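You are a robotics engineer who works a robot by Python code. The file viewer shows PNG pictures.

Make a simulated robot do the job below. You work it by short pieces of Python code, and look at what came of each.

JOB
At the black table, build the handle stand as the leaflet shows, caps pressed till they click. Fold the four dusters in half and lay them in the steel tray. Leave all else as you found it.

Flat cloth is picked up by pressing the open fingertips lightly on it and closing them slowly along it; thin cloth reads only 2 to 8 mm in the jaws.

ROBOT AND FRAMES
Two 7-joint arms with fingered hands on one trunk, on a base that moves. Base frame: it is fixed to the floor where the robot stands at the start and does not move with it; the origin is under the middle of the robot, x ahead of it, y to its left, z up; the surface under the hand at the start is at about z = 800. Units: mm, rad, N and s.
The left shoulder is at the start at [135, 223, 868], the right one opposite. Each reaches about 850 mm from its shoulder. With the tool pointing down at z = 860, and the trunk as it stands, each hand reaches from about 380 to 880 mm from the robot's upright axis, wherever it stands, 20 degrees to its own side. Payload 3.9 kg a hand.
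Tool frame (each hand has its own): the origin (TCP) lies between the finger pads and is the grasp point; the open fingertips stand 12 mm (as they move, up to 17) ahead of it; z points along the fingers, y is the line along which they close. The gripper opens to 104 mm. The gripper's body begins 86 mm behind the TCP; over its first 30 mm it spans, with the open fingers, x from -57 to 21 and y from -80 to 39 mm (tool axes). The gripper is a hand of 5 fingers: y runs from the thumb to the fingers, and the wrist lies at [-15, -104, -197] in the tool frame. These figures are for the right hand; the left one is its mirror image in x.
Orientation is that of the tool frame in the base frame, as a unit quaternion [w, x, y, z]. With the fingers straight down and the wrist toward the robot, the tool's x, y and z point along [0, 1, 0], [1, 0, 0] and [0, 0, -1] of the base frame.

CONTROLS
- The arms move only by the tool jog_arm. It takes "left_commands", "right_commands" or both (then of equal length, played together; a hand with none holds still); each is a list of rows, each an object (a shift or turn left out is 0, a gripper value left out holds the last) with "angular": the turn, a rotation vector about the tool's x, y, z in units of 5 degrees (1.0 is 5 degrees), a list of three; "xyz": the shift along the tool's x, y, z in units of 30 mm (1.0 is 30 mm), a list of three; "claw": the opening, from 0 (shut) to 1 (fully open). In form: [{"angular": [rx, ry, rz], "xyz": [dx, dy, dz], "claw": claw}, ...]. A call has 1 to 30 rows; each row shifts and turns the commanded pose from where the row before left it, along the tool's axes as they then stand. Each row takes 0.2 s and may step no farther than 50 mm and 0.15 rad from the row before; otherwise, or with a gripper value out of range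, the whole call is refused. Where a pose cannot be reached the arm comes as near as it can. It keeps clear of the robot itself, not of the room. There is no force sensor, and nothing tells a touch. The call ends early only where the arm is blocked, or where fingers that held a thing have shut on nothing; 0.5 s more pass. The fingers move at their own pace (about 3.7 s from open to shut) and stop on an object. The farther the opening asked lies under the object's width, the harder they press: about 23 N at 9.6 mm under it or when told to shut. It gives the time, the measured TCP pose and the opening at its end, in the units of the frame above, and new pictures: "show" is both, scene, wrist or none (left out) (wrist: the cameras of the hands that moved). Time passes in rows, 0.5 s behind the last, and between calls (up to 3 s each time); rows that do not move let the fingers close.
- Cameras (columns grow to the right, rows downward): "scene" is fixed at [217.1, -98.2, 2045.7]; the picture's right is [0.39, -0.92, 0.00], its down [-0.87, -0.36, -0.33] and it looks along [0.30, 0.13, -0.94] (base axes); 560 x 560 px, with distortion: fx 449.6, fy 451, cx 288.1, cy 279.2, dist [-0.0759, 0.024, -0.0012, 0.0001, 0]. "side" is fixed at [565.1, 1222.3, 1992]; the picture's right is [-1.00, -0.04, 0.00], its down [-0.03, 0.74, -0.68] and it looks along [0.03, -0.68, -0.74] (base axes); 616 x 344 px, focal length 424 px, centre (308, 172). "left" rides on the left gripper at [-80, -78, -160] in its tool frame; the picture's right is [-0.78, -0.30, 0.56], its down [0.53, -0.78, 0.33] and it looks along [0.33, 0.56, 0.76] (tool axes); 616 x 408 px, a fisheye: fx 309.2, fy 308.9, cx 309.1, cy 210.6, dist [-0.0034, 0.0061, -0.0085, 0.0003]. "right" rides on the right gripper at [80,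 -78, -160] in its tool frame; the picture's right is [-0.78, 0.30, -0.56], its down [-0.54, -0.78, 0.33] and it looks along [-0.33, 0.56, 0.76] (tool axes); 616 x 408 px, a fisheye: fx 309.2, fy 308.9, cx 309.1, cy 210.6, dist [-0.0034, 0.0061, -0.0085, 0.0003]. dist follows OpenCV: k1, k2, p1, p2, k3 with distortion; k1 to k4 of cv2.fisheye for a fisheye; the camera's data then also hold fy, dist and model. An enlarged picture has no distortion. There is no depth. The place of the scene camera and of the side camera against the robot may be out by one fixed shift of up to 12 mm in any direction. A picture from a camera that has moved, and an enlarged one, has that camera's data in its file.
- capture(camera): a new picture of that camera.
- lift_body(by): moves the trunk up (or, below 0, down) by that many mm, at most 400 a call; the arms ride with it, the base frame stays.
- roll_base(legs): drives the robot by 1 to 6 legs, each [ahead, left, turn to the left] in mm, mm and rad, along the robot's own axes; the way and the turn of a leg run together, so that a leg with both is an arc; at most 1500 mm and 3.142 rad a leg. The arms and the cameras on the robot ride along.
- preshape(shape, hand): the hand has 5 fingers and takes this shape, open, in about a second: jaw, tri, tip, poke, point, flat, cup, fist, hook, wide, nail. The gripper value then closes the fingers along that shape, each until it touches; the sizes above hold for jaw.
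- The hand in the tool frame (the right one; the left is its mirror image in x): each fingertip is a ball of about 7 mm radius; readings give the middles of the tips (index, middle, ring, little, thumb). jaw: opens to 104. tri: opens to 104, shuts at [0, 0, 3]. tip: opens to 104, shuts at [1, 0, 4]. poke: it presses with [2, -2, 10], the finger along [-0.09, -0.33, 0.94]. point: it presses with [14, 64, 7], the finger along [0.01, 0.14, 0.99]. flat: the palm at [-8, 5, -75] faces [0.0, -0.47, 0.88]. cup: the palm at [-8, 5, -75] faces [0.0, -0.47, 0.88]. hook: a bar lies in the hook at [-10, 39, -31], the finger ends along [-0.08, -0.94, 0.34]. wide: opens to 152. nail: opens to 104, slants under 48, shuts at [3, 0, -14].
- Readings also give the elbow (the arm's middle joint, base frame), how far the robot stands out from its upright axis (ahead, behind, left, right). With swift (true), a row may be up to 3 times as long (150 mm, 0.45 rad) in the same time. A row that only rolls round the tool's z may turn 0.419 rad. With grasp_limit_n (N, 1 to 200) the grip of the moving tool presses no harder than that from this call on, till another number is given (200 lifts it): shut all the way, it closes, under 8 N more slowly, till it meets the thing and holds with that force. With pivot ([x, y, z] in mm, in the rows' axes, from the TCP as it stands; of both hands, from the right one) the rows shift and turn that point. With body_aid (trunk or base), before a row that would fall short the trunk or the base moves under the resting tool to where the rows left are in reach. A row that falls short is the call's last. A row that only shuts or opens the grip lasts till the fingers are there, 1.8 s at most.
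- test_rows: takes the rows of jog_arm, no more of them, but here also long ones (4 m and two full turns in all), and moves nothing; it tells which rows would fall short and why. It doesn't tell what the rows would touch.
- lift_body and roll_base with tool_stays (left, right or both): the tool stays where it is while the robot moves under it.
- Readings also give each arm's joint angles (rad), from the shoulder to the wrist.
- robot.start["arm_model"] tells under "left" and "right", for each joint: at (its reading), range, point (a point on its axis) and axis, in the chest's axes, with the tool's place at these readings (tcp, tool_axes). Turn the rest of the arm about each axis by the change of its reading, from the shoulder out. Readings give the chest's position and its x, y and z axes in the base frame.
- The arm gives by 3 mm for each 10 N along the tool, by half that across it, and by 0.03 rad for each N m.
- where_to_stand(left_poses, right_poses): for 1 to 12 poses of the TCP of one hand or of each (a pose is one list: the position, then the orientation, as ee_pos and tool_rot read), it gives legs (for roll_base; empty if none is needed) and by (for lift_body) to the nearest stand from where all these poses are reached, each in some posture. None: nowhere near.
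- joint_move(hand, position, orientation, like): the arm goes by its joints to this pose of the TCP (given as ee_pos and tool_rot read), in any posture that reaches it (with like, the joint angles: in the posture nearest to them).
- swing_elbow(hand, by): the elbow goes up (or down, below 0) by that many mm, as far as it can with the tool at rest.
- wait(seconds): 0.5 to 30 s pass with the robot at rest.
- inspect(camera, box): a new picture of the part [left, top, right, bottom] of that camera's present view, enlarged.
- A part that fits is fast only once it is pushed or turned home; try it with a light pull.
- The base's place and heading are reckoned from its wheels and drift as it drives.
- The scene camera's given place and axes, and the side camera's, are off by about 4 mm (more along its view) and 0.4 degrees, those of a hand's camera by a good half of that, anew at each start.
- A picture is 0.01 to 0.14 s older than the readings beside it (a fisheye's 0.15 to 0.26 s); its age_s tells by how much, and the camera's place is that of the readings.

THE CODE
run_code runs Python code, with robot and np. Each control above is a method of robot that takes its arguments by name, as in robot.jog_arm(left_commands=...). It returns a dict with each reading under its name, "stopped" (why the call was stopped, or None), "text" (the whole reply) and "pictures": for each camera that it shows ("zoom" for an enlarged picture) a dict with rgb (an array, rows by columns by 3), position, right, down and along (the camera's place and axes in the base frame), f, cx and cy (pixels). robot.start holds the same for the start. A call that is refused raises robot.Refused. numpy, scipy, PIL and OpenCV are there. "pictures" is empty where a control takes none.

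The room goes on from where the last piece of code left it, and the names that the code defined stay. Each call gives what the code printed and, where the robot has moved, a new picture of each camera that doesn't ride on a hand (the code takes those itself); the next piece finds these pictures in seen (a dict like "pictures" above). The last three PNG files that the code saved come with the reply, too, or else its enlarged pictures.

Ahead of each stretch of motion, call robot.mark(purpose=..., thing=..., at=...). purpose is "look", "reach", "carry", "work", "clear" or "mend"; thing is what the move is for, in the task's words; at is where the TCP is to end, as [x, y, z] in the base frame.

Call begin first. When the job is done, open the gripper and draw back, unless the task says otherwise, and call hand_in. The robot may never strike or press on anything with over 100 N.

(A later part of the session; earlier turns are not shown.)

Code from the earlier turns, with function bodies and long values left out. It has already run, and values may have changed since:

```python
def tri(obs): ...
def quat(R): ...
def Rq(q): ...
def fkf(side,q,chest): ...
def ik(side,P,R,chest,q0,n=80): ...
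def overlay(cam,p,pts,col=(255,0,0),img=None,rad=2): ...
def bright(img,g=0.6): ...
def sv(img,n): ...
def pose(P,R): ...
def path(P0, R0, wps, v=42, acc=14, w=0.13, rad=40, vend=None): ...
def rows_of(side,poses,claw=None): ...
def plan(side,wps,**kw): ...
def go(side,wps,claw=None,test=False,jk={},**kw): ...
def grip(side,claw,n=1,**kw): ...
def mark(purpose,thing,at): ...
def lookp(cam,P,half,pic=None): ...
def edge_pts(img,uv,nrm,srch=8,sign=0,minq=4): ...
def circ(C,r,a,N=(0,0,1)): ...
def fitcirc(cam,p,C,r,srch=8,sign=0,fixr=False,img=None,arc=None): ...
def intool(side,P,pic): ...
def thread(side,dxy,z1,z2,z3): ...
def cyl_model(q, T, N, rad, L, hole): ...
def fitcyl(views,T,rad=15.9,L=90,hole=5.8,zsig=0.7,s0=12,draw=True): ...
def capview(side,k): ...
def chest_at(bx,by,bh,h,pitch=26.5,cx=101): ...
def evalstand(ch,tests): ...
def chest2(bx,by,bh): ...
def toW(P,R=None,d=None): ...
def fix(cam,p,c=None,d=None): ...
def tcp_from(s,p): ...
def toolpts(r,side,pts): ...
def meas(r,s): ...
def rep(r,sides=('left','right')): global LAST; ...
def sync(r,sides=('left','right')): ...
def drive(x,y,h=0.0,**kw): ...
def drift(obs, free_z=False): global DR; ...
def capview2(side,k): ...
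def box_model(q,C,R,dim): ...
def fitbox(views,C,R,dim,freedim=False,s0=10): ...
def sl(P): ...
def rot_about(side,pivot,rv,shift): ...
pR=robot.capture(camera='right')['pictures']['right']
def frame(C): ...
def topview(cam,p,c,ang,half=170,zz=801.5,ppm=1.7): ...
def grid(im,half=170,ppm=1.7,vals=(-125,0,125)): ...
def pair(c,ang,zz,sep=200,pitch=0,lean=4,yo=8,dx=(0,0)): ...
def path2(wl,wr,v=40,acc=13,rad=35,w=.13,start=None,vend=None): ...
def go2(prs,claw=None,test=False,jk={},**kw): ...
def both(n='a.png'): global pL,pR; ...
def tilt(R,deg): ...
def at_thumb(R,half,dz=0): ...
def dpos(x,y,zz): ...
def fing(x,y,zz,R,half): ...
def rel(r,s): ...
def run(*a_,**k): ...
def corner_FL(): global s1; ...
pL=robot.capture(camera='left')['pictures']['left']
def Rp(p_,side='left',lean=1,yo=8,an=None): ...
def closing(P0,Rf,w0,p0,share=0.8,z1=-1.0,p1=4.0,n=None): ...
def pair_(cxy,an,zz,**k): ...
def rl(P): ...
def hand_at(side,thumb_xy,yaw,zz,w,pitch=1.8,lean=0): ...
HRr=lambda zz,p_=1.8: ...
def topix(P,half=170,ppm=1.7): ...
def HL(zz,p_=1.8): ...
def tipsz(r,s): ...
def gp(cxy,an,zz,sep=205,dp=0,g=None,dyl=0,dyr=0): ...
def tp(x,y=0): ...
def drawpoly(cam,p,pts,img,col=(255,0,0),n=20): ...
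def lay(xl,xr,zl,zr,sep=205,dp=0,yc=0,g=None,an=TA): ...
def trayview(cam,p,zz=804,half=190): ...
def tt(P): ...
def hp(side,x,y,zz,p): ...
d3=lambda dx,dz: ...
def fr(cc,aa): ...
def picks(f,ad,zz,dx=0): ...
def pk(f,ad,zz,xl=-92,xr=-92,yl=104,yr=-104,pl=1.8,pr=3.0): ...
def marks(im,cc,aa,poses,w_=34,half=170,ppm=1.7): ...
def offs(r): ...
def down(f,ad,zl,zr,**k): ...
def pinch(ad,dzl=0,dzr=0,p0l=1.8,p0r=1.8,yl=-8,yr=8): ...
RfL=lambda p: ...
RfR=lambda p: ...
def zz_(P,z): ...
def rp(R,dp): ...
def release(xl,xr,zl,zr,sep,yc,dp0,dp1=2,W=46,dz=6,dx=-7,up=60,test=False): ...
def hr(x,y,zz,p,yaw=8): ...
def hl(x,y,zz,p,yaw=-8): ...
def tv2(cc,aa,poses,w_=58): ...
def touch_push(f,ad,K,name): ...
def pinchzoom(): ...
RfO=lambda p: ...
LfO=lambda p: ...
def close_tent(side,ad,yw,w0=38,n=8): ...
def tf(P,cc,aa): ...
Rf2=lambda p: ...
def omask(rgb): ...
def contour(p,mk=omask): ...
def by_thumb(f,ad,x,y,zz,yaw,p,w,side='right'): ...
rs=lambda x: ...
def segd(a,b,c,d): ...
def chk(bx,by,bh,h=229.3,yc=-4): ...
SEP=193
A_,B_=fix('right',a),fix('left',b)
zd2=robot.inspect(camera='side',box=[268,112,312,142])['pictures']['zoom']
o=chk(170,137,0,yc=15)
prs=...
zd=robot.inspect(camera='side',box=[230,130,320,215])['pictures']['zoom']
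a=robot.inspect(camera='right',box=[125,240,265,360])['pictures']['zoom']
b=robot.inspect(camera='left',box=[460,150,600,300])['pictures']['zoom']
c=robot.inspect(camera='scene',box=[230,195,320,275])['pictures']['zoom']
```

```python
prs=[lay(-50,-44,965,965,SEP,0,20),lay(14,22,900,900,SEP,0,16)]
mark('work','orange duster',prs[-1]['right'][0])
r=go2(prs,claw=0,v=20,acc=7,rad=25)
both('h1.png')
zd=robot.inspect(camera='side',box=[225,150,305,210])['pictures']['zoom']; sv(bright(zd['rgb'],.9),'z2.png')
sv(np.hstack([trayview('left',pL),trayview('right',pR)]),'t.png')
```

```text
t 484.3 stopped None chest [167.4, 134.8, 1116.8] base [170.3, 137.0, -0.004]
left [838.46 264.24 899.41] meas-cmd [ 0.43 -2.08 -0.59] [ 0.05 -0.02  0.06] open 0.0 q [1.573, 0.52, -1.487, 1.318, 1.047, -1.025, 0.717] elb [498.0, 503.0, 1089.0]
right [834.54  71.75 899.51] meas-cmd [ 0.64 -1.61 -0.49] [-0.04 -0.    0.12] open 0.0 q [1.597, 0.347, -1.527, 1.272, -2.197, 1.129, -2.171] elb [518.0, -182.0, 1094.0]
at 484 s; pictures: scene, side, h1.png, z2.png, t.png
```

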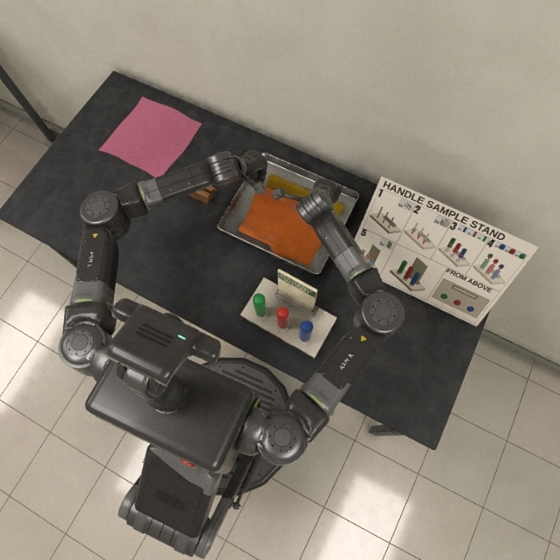

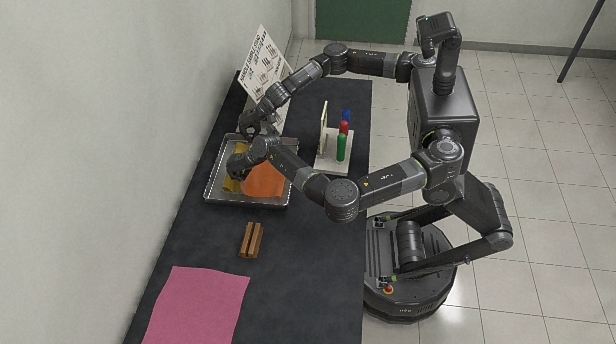

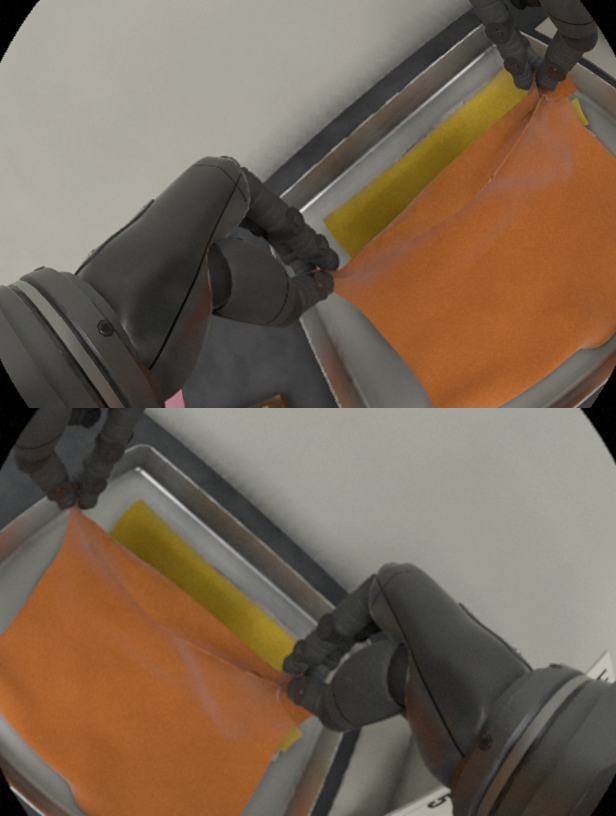

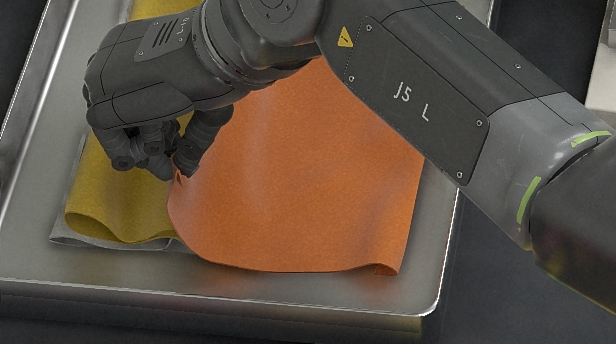

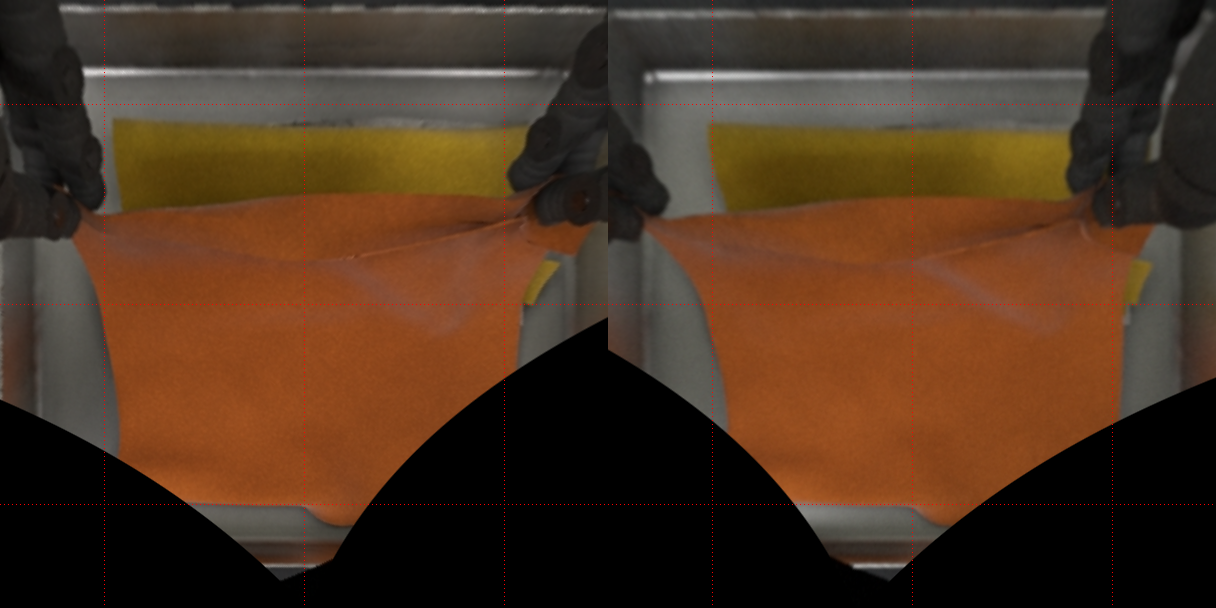

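```python
zd=robot.inspect(camera='side',box=[258,183,294,205])['pictures']['zoom']; sv(bright(zd['rgb'],.9),'z2.png')
c=robot.inspect(camera='scene',box=[228,185,328,285])['pictures']['zoom']; sv(bright(c['rgb'],.9),'z1.png')
sv(trayview('scene',c,806),'t.png')
```

```text
at 484 s; pictures: z2.png, z1.png, t.png
```

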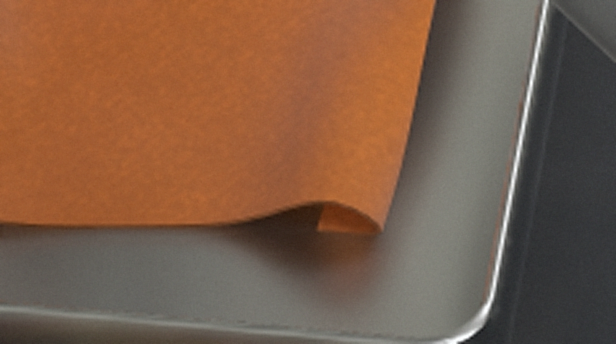

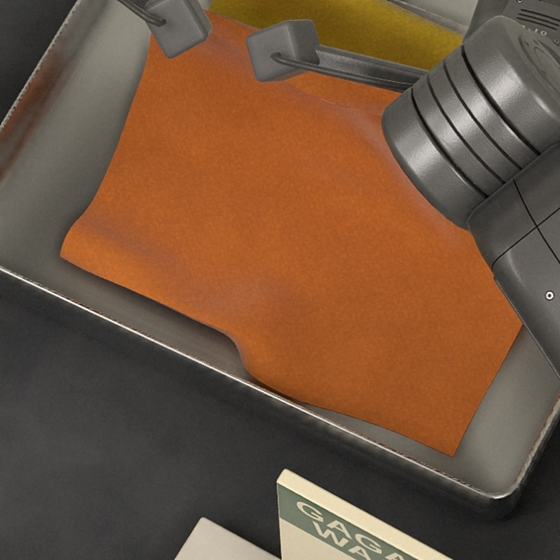

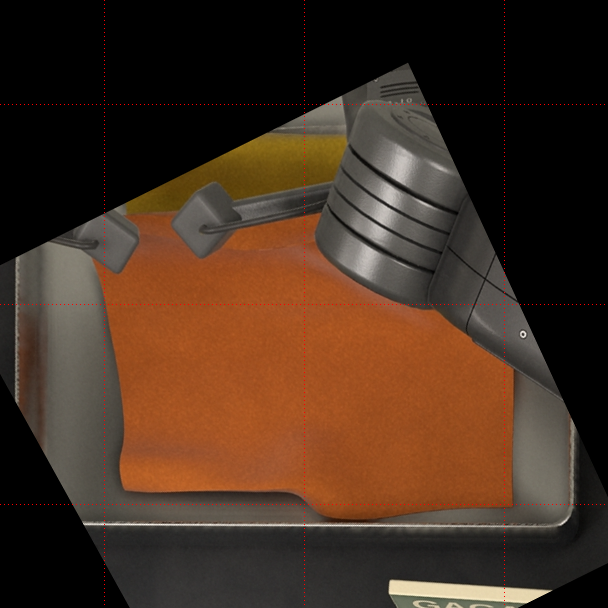

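```python
prs=[lay(38,16,916,914,SEP,0,14)]
mark('mend','orange duster',prs[-1]['left'][0])
r=go2(prs,claw=0,v=9,acc=5)
zd=robot.inspect(camera='side',box=[245,175,297,207])['pictures']['zoom']; sv(bright(zd['rgb'],.9),'z2.png')
c=robot.inspect(camera='scene',box=[215,160,345,290])['pictures']['zoom']
sv(trayview('scene',c,806),'t.png')
```

```text
t 485.5 stopped None chest [167.5, 134.6, 1116.8] base [170.3, 137.0, -0.004]
left [862.66 259.9  915.91] meas-cmd [ 0.83 -2.36 -0.09] [ 0.05 -0.02  0.06] open 0.0 q [1.597, 0.449, -1.463, 1.173, 1.098, -1.026, 0.623] elb [508.0, 481.0, 1096.0]
right [828.14  71.06 913.71] meas-cmd [ 0.32 -1.23 -0.29] [-0.04 -0.    0.12] open 0.0 q [1.618, 0.365, -1.518, 1.312, -2.185, 1.159, -2.162] elb [517.0, -187.0, 1101.0]
at 486 s; pictures: scene, side, z2.png, t.png
```

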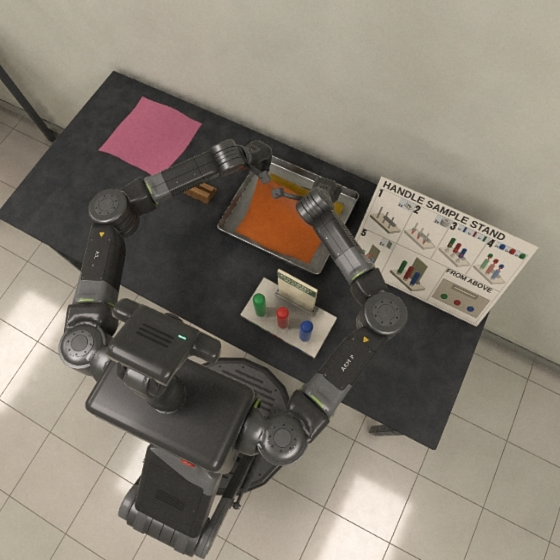

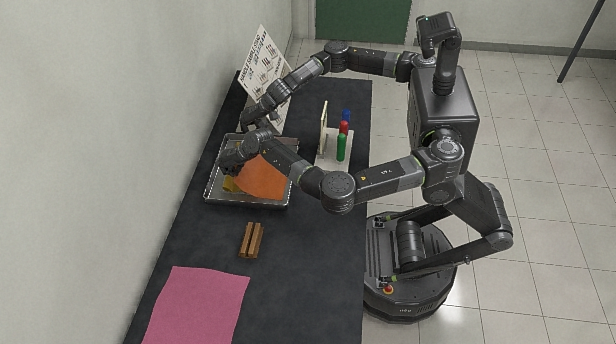

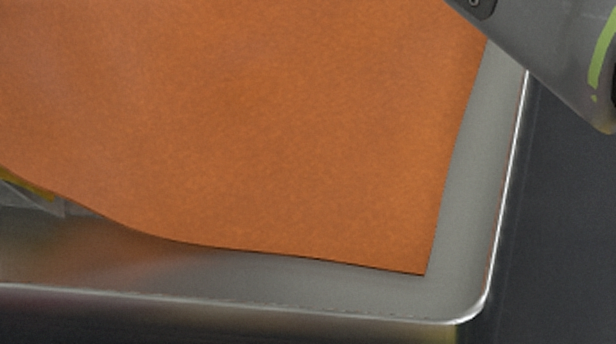

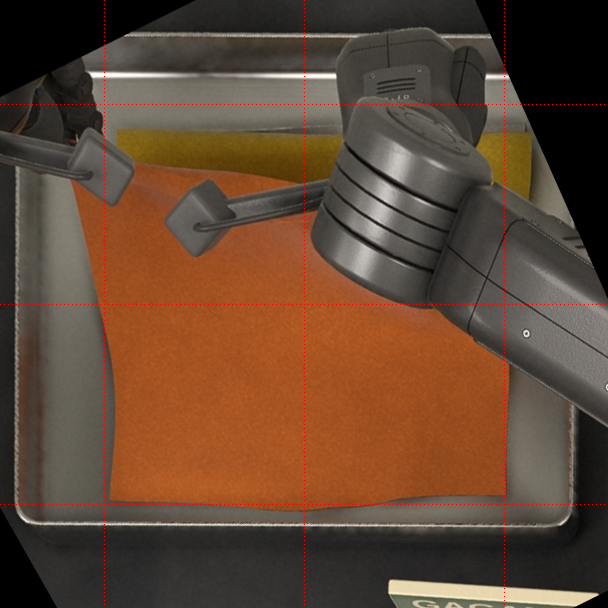

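```python
prs=[lay(12,8,896,896,SEP,-4,11),lay(-50,-44,862,862,SEP,-24,9),lay(-104,-88,831,831,SEP,-40,8)]
go2(prs,claw=0,test=True,v=15,acc=6,rad=20)
mark('work','orange duster',prs[-1]['right'][0])
r=go2(prs,claw=0,v=15,acc=6,rad=20)
both('h1.png')
zd=robot.inspect(camera='side',box=[235,172,297,208])['pictures']['zoom']; sv(bright(zd['rgb'],.9),'z2.png')
sv(np.hstack([trayview('left',pL,807),trayview('right',pR,807)]),'t.png')
```

```text
every row is in reach
left fingertips at the last pose, as now bent (base frame): [[714.0, 254.0, 827.0], [718.0, 271.0, 827.0], [758.0, 280.0, 886.0], [763.0, 292.0, 891.0], [709.0, 265.0, 834.0]]
right fingertips at the last pose, as now bent (base frame): [[720.0, 79.0, 826.0], [720.0, 62.0, 827.0], [760.0, 49.0, 885.0], [763.0, 37.0, 891.0], [711.0, 69.0, 836.0]] rows 13
t 488.7 stopped None chest [167.6, 134.8, 1116.6] base [170.3, 137.0, -0.004]
left [720.36 263.23 831.21] meas-cmd [ 0.61 -2.26  0.21] [-0.03  0.05 -0.12] open 0.0 q [1.52, 0.368, -1.504, 1.096, 1.445, -1.522, 0.525] elb [513.9, 456.0, 1070.0]
right [723.84  71.63 831.11] meas-cmd [ 0.21 -0.9   0.11] [-0.05 -0.03 -0.03] open 0.0 q [1.52, 0.211, -1.497, 0.988, -1.714, 1.527, -2.447] elb [525.0, -138.0, 1069.0]
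at 489 s; pictures: scene, side, h1.png, z2.png, t.png
```

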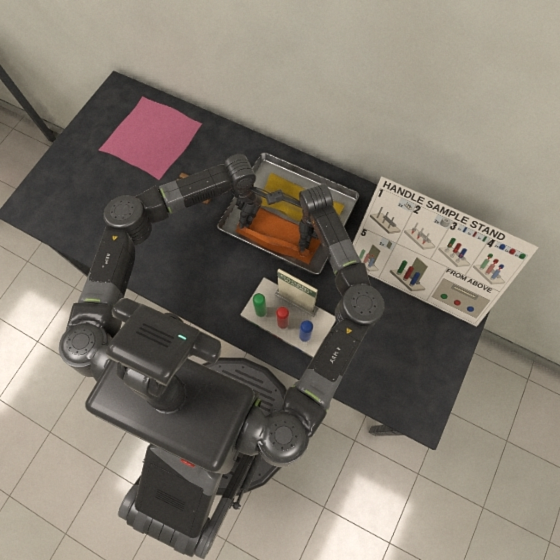

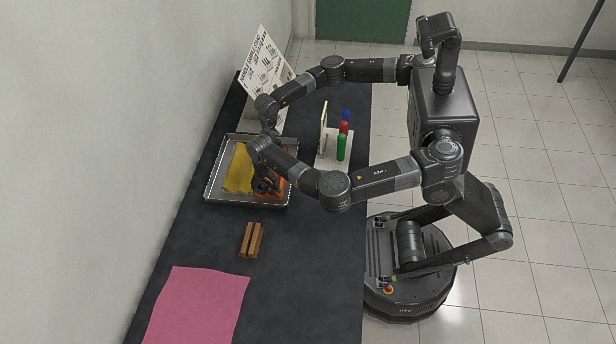

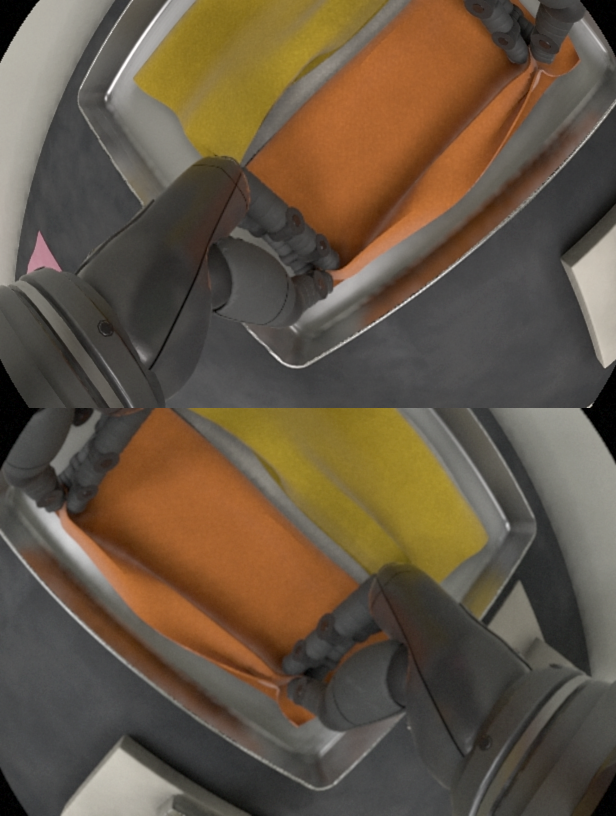

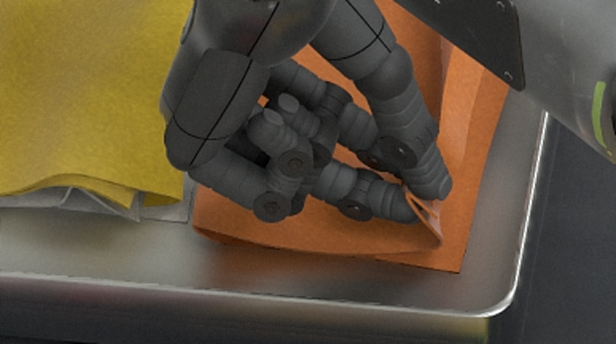

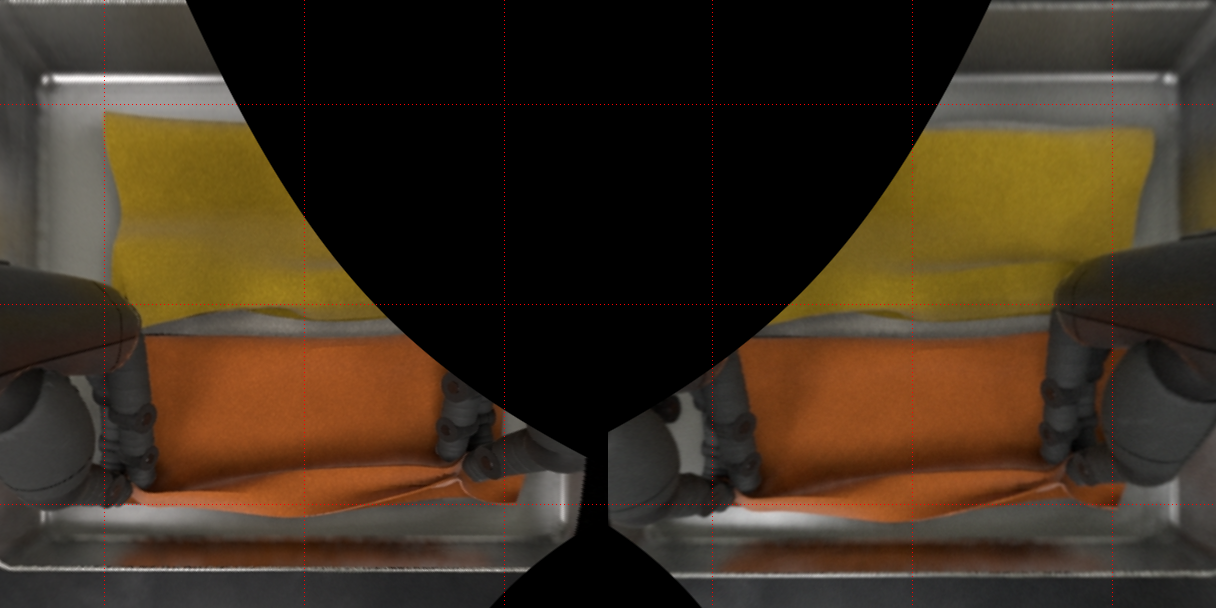

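```python
mark('mend','orange duster',lay(-80,-68,828,828,SEP,-36,8)['right'][0])
prs=[lay(-60,-50,868,868,SEP,-28,9),lay(-2,2,884,884,SEP,-14,10)]
r=go2(prs,claw=0,v=16,acc=7,rad=20)
prs=[lay(-45,-37,855,855,SEP,-24,9),lay(-80,-68,829,829,SEP,-36,8)]
r=go2(prs,claw=0,v=13,acc=6,rad=20)
def lookfold():
    global zd,c
    both('h1.png')
    zd=robot.inspect(camera='side',box=[235,172,297,208])['pictures']['zoom']; sv(bright(zd['rgb'],.9),'z2.png')
    sv(np.hstack([trayview('left',pL,807),trayview('right',pR,807)]),'t.png')
lookfold()
```

```text
t 491.7 stopped None chest [167.5, 134.8, 1117.2] base [170.3, 137.0, -0.004]
left [822.25 259.07 883.91] meas-cmd [ 0.56 -2.33 -0.09] [-0.21  0.03  0.03] open 0.0 q [1.585, 0.401, -1.47, 1.108, 1.248, -1.204, 0.543] elb [513.0, 467.0, 1092.0]
right [814.14  67.48 882.91] meas-cmd [ 0.57 -1.09 -1.09] [-0.07  0.21 -0.09] open 0.0 q [1.604, 0.276, -1.511, 1.094, -1.957, 1.251, -2.354] elb [524.0, -159.0, 1096.0]
t 493.9 stopped None chest [167.4, 134.7, 1117.0] base [170.3, 137.0, -0.004]
left [744.46 262.09 829.11] meas-cmd [ 0.75 -2.04  0.11] [-0.11  0.12 -0.05] open 0.0 q [1.527, 0.346, -1.515, 1.035, 1.424, -1.45, 0.494] elb [517.0, 449.0, 1073.0]
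right [743.04  70.7  828.41] meas-cmd [-0.55 -0.43 -0.59] [-0.02 -0.11 -0.01] open 0.0 q [1.524, 0.206, -1.51, 0.963, -1.747, 1.463, -2.461] elb [526.0, -136.0, 1070.0]
at 494 s; pictures: scene, side, h1.png, z2.png, t.png
```

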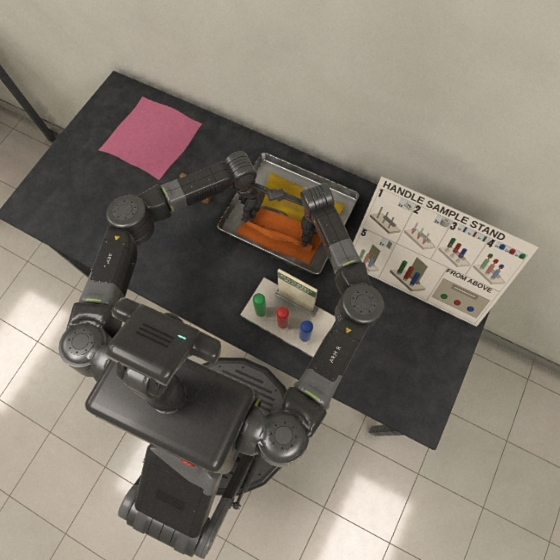

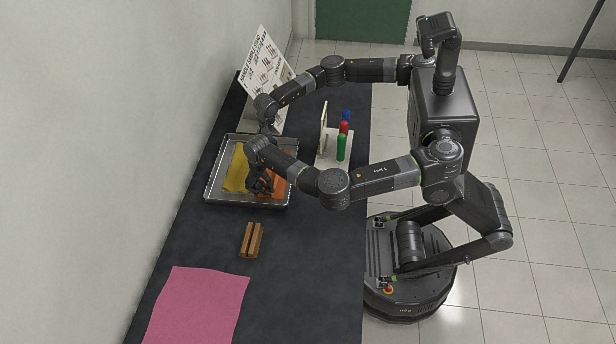

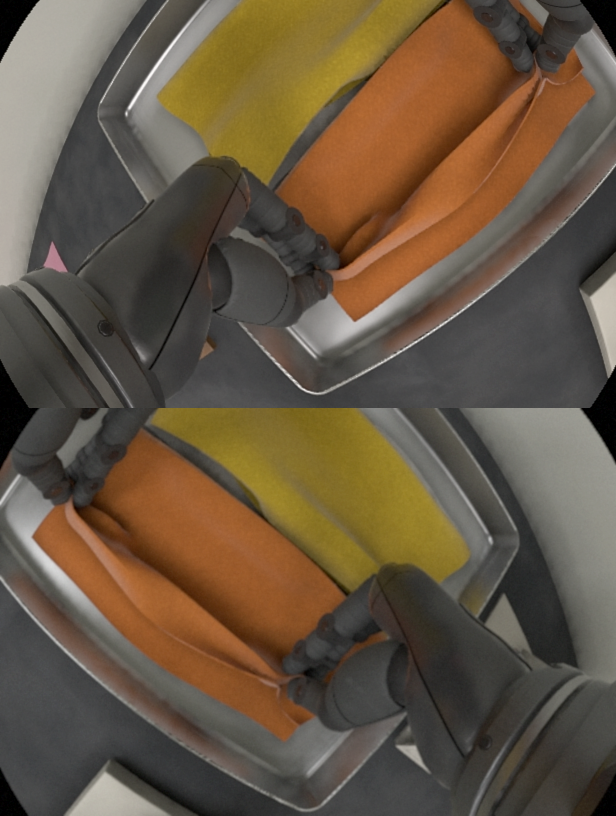

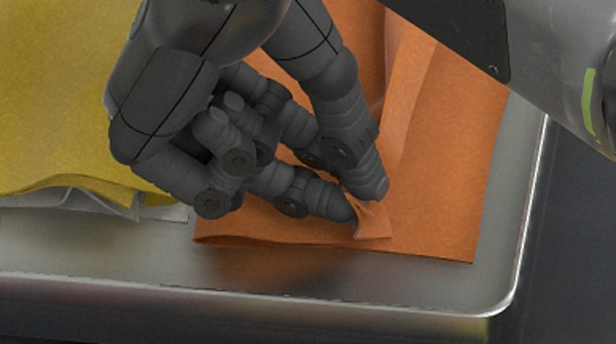

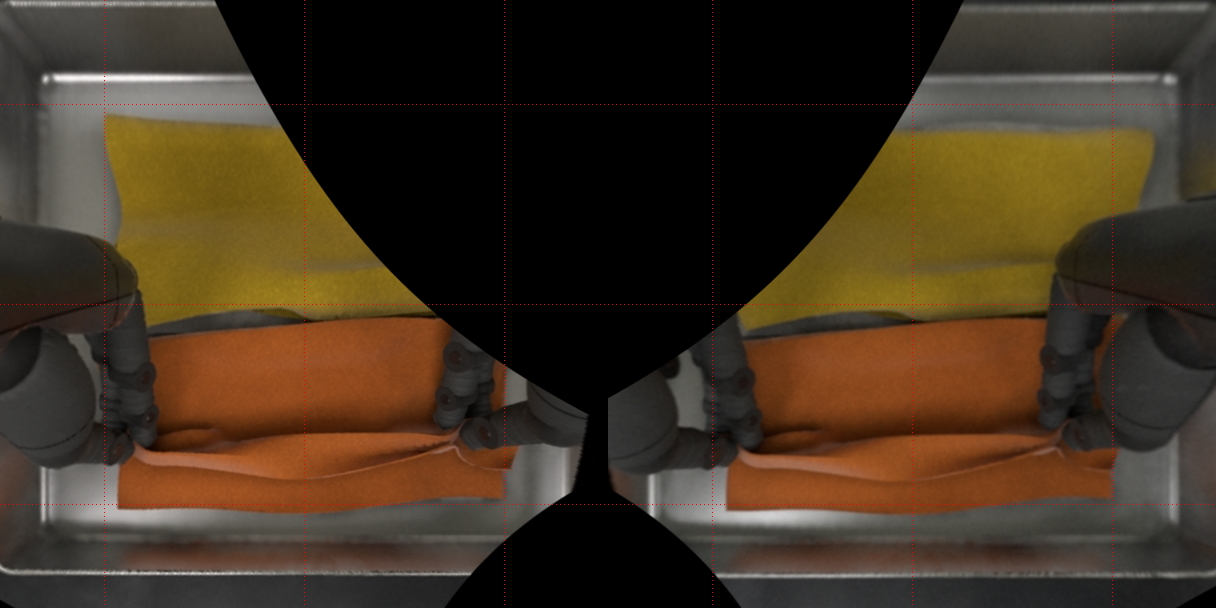

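```python
prs=[lay(-102,-79,830,828,SEP,-38,8)]
mark('work','orange duster',prs[-1]['left'][0])
r=go2(prs,claw=0,v=8,acc=5)
lookfold()
```

```text
t 495.1 stopped None chest [167.4, 134.9, 1117.0] base [170.3, 137.0, -0.004]
left [722.76 262.93 830.11] meas-cmd [ 1.04 -2.08  0.11] [-0.17  0.08  0.16] open 0.0 q [1.52, 0.386, -1.511, 1.133, 1.431, -1.487, 0.548] elb [512.0, 462.0, 1071.0]
right [732.74  71.91 827.01] meas-cmd [ 0.1  -0.41 -0.99] [ 0.14 -0.18 -0.03] open 0.0 q [1.518, 0.211, -1.508, 0.983, -1.731, 1.487, -2.447] elb [525.0, -138.0, 1069.0]
at 495 s; pictures: scene, side, h1.png, z2.png, t.png
```

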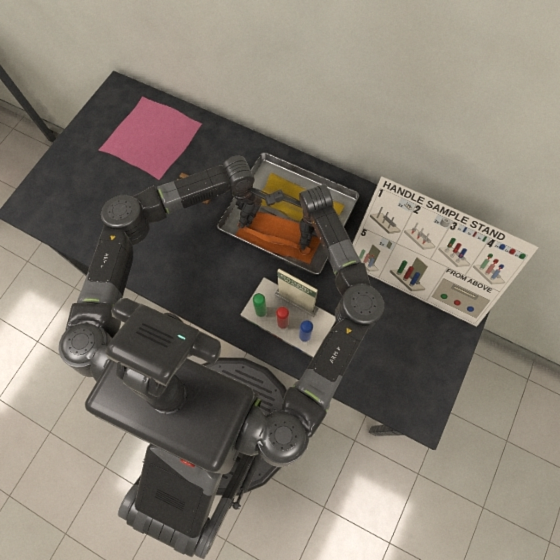

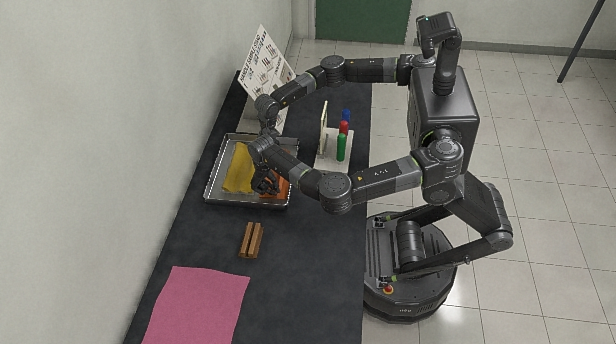

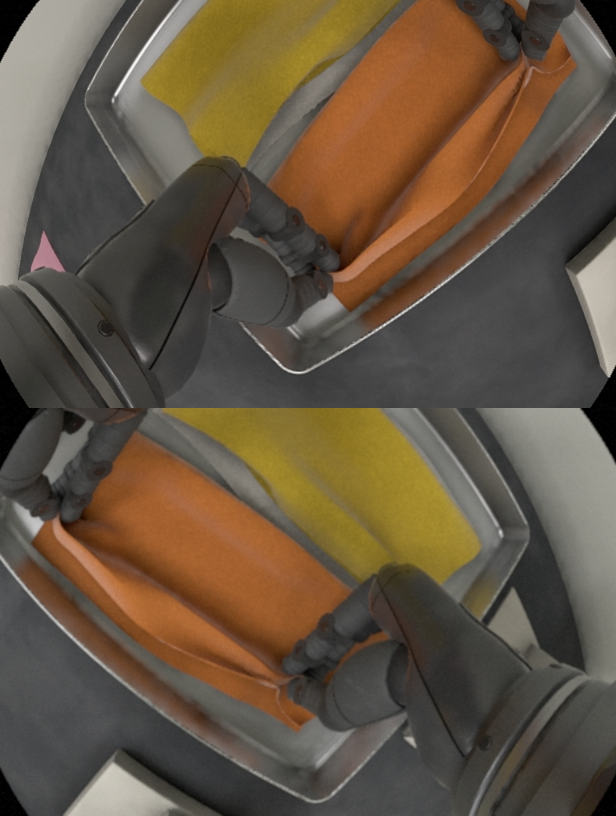

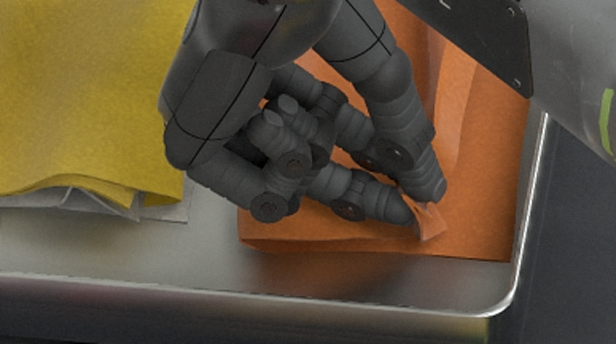

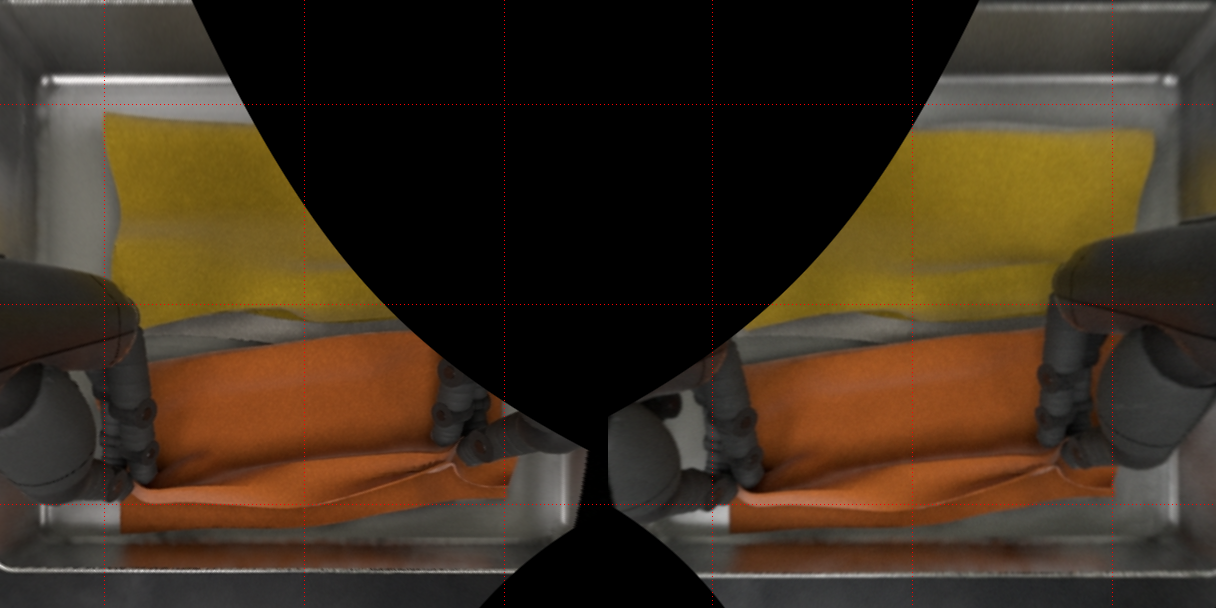

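```python
prs=[lay(-75,-58,878,872,SEP,-28,9),lay(-15,-15,915,910,SEP,-10,12),lay(36,13,916,914,SEP,0,14)]
mark('mend','orange duster',prs[-1]['left'][0])
r=go2(prs,claw=0,v=17,acc=6,rad=30)
zd=robot.inspect(camera='side',box=[235,172,297,208])['pictures']['zoom']; sv(bright(zd['rgb'],.9),'z2.png')
c=robot.inspect(camera='scene',box=[215,160,345,290])['pictures']['zoom']
sv(trayview('scene',c,806),'t.png')
```

```text
t 498.3 stopped None chest [167.2, 134.7, 1117.8] base [170.3, 137.0, -0.004]
left [860.25 259.6  916.21] meas-cmd [ 0.43 -2.73  0.21] [ 0.    0.23 -0.1 ] open 0.0 q [1.597, 0.452, -1.464, 1.182, 1.105, -1.026, 0.623] elb [507.0, 482.0, 1097.0]
right [824.94  71.86 912.91] meas-cmd [ 0.11 -0.68 -1.09] [-0.03 -0.   -0.12] open 0.0 q [1.628, 0.368, -1.543, 1.326, -2.18, 1.154, -2.138] elb [516.0, -188.0, 1105.0]
at 498 s; pictures: scene, side, z2.png, t.png
```

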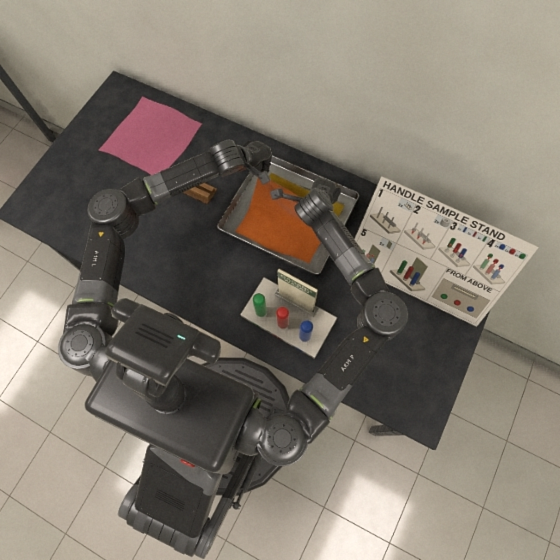

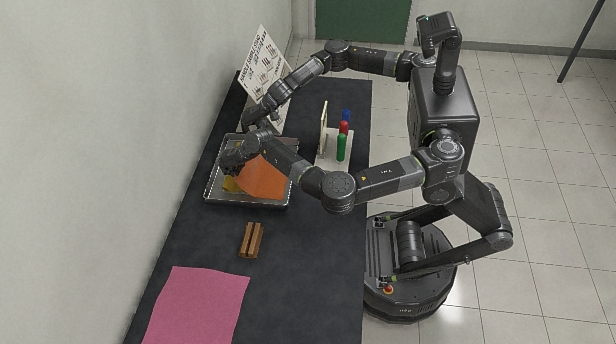

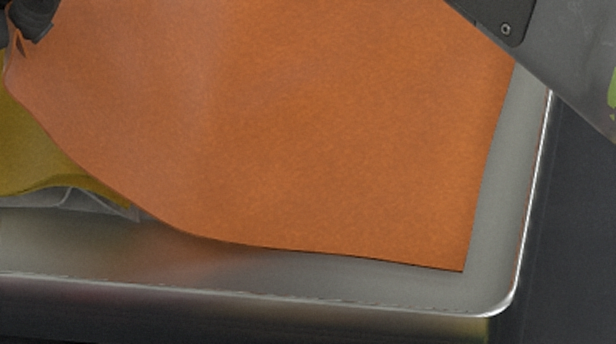

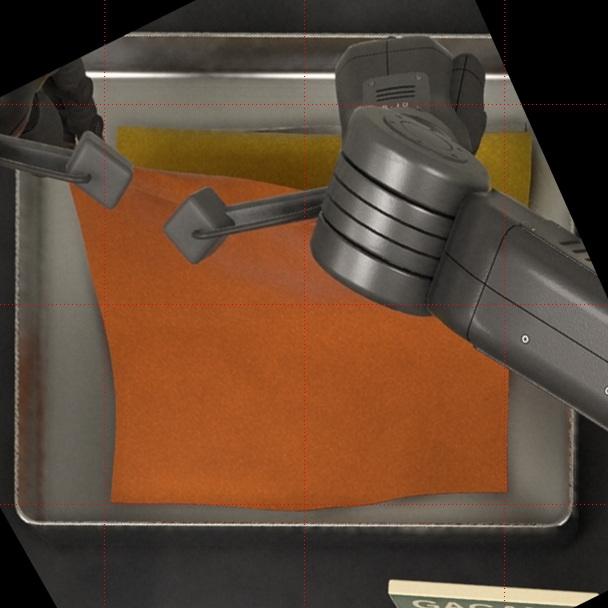

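```python
mark('work','orange duster',lay(-76,-64,840,838,SEP,-32,8)['right'][0])
prs=[lay(42,32,872,876,SEP,0,11)]
r=go2(prs,claw=0,v=15,acc=7)
prs=[lay(-20,-16,866,866,SEP,-18,9),lay(-76,-64,840,838,SEP,-32,8)]
r=go2(prs,claw=0,v=14,acc=6,rad=25)
lookfold()
```

```text
t 499.9 stopped None chest [167.2, 134.7, 1117.8] base [170.3, 137.0, -0.004]
left [866.05 256.89 872.11] meas-cmd [ 0.39 -2.61  0.11] [-0.07  0.32 -0.1 ] open 0.0 q [1.524, 0.424, -1.473, 1.127, 1.056, -0.955, 0.625] elb [508.0, 474.0, 1074.0]
right [843.04  67.23 875.11] meas-cmd [-0.54 -0.58 -0.89] [-0.03 -0.   -0.12] open 0.0 q [1.571, 0.335, -1.566, 1.218, -2.206, 1.065, -2.171] elb [518.0, -178.0, 1086.0]
t 502.4 stopped None chest [167.2, 134.8, 1117.8] base [170.3, 137.0, -0.004]
left [748.66 261.09 839.71] meas-cmd [ 0.96 -2.79 -0.29] [-0.13 -0.18  0.05] open 0.0 q [1.529, 0.387, -1.489, 1.126, 1.372, -1.421, 0.541] elb [512.0, 463.0, 1075.0]
right [747.24  70.59 837.01] meas-cmd [-0.34 -0.29 -0.99] [-0.09 -0.24 -0.03] open 0.0 q [1.541, 0.246, -1.524, 1.056, -1.78, 1.422, -2.402] elb [524.0, -149.0, 1077.0]
at 502 s; pictures: scene, side, h1.png, z2.png, t.png
```

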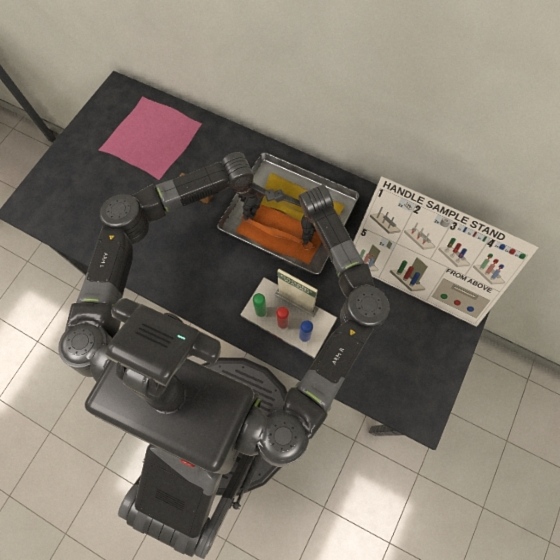

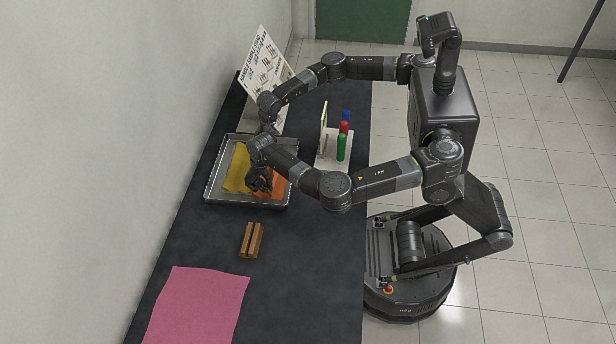

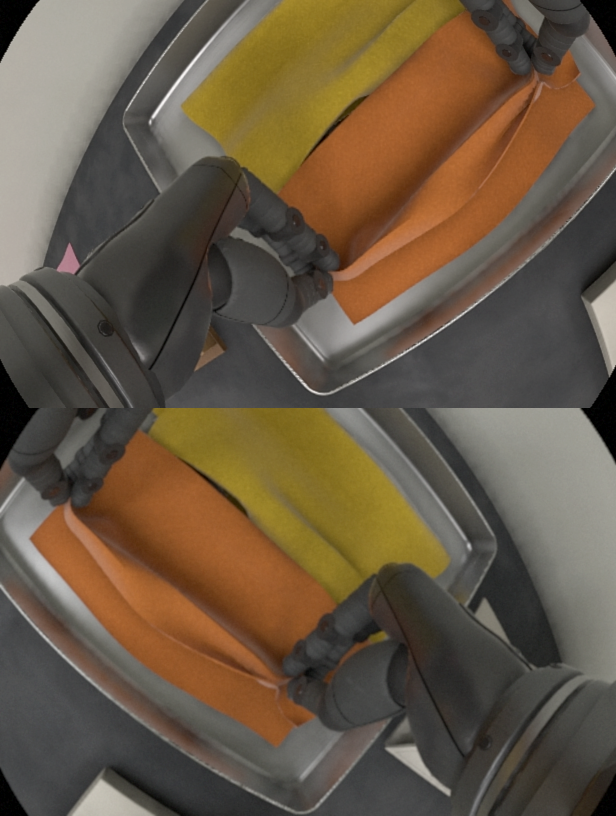

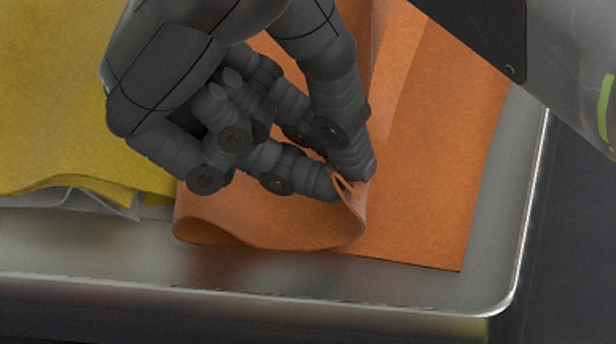

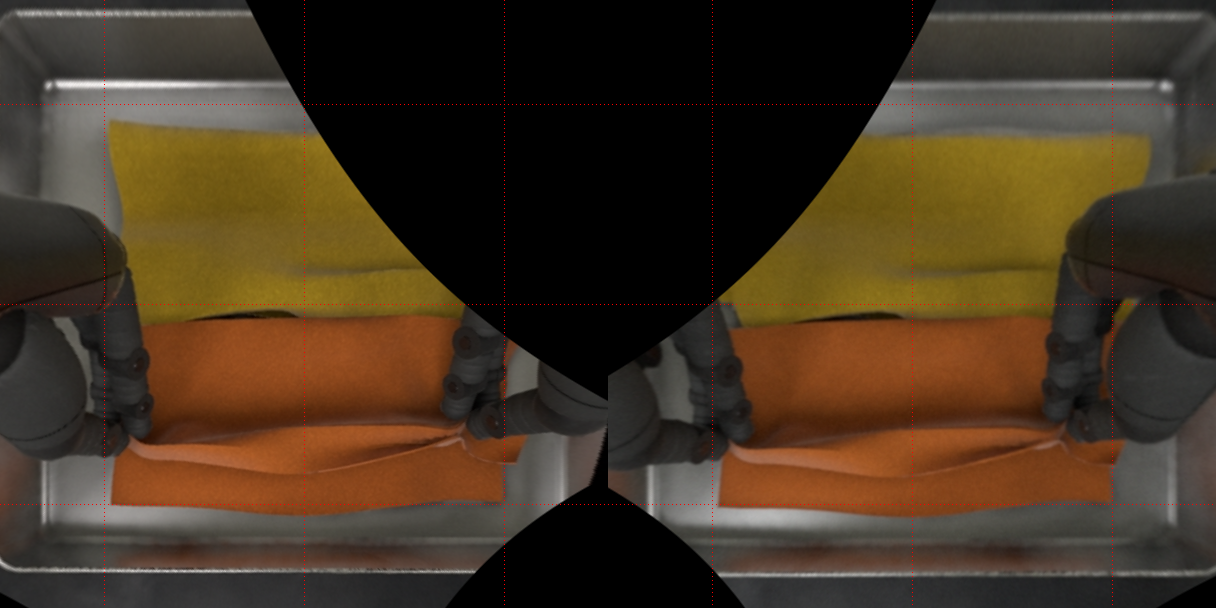

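```python
prs=[lay(-91,-77,830,828,SEP,-38,8)]
mark('work','orange duster',prs[-1]['right'][0])
r=go2(prs,claw=0,v=7,acc=4)
mark('clear','orange duster',lay(-100,-86,838,836,SEP,-38,8)['right'][0])
P=[lay(-91-1.8*i,-77-1.8*i,830+1.2*i,828+1.2*i,SEP+0.8*i,-38,8) for i in range(1,6)]
cl=[5,10,15,20,24]
r=run(L=[p['left'] for p in P],R=[p['right'] for p in P],cl=cl,cr=cl)
lookfold()
```

```text
t 503.7 stopped None chest [167.2, 134.7, 1117.8] base [170.3, 137.0, -0.004]
left [733.36 262.01 829.61] meas-cmd [ 0.63 -2.74 -0.39] [-0.21 -0.09  0.08] open 0.0 q [1.511, 0.356, -1.491, 1.065, 1.415, -1.489, 0.511] elb [515.0, 453.0, 1069.0]
right [734.14  71.21 827.11] meas-cmd [-0.47 -0.56 -0.89] [-0.05 -0.   -0.06] open 0.0 q [1.522, 0.204, -1.518, 0.965, -1.721, 1.484, -2.456] elb [525.0, -136.0, 1071.0]
t 505.1 stopped None chest [167.4, 134.7, 1116.9] base [170.3, 137.0, -0.004]
left [724.46 265.13 835.91] meas-cmd [ 0.6  -2.19 -0.09] [-0.1  -0.    0.13] open 24.1 q [1.536, 0.391, -1.518, 1.131, 1.443, -1.489, 0.545] elb [513.0, 463.0, 1076.0]
right [725.24  69.33 833.11] meas-cmd [-0.26 -1.01 -0.89] [-0.02 -0.08 -0.24] open 24.8 q [1.531, 0.239, -1.517, 1.04, -1.719, 1.497, -2.416] elb [524.0, -147.0, 1073.0]
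at 505 s; pictures: scene, side, h1.png, z2.png, t.png
```

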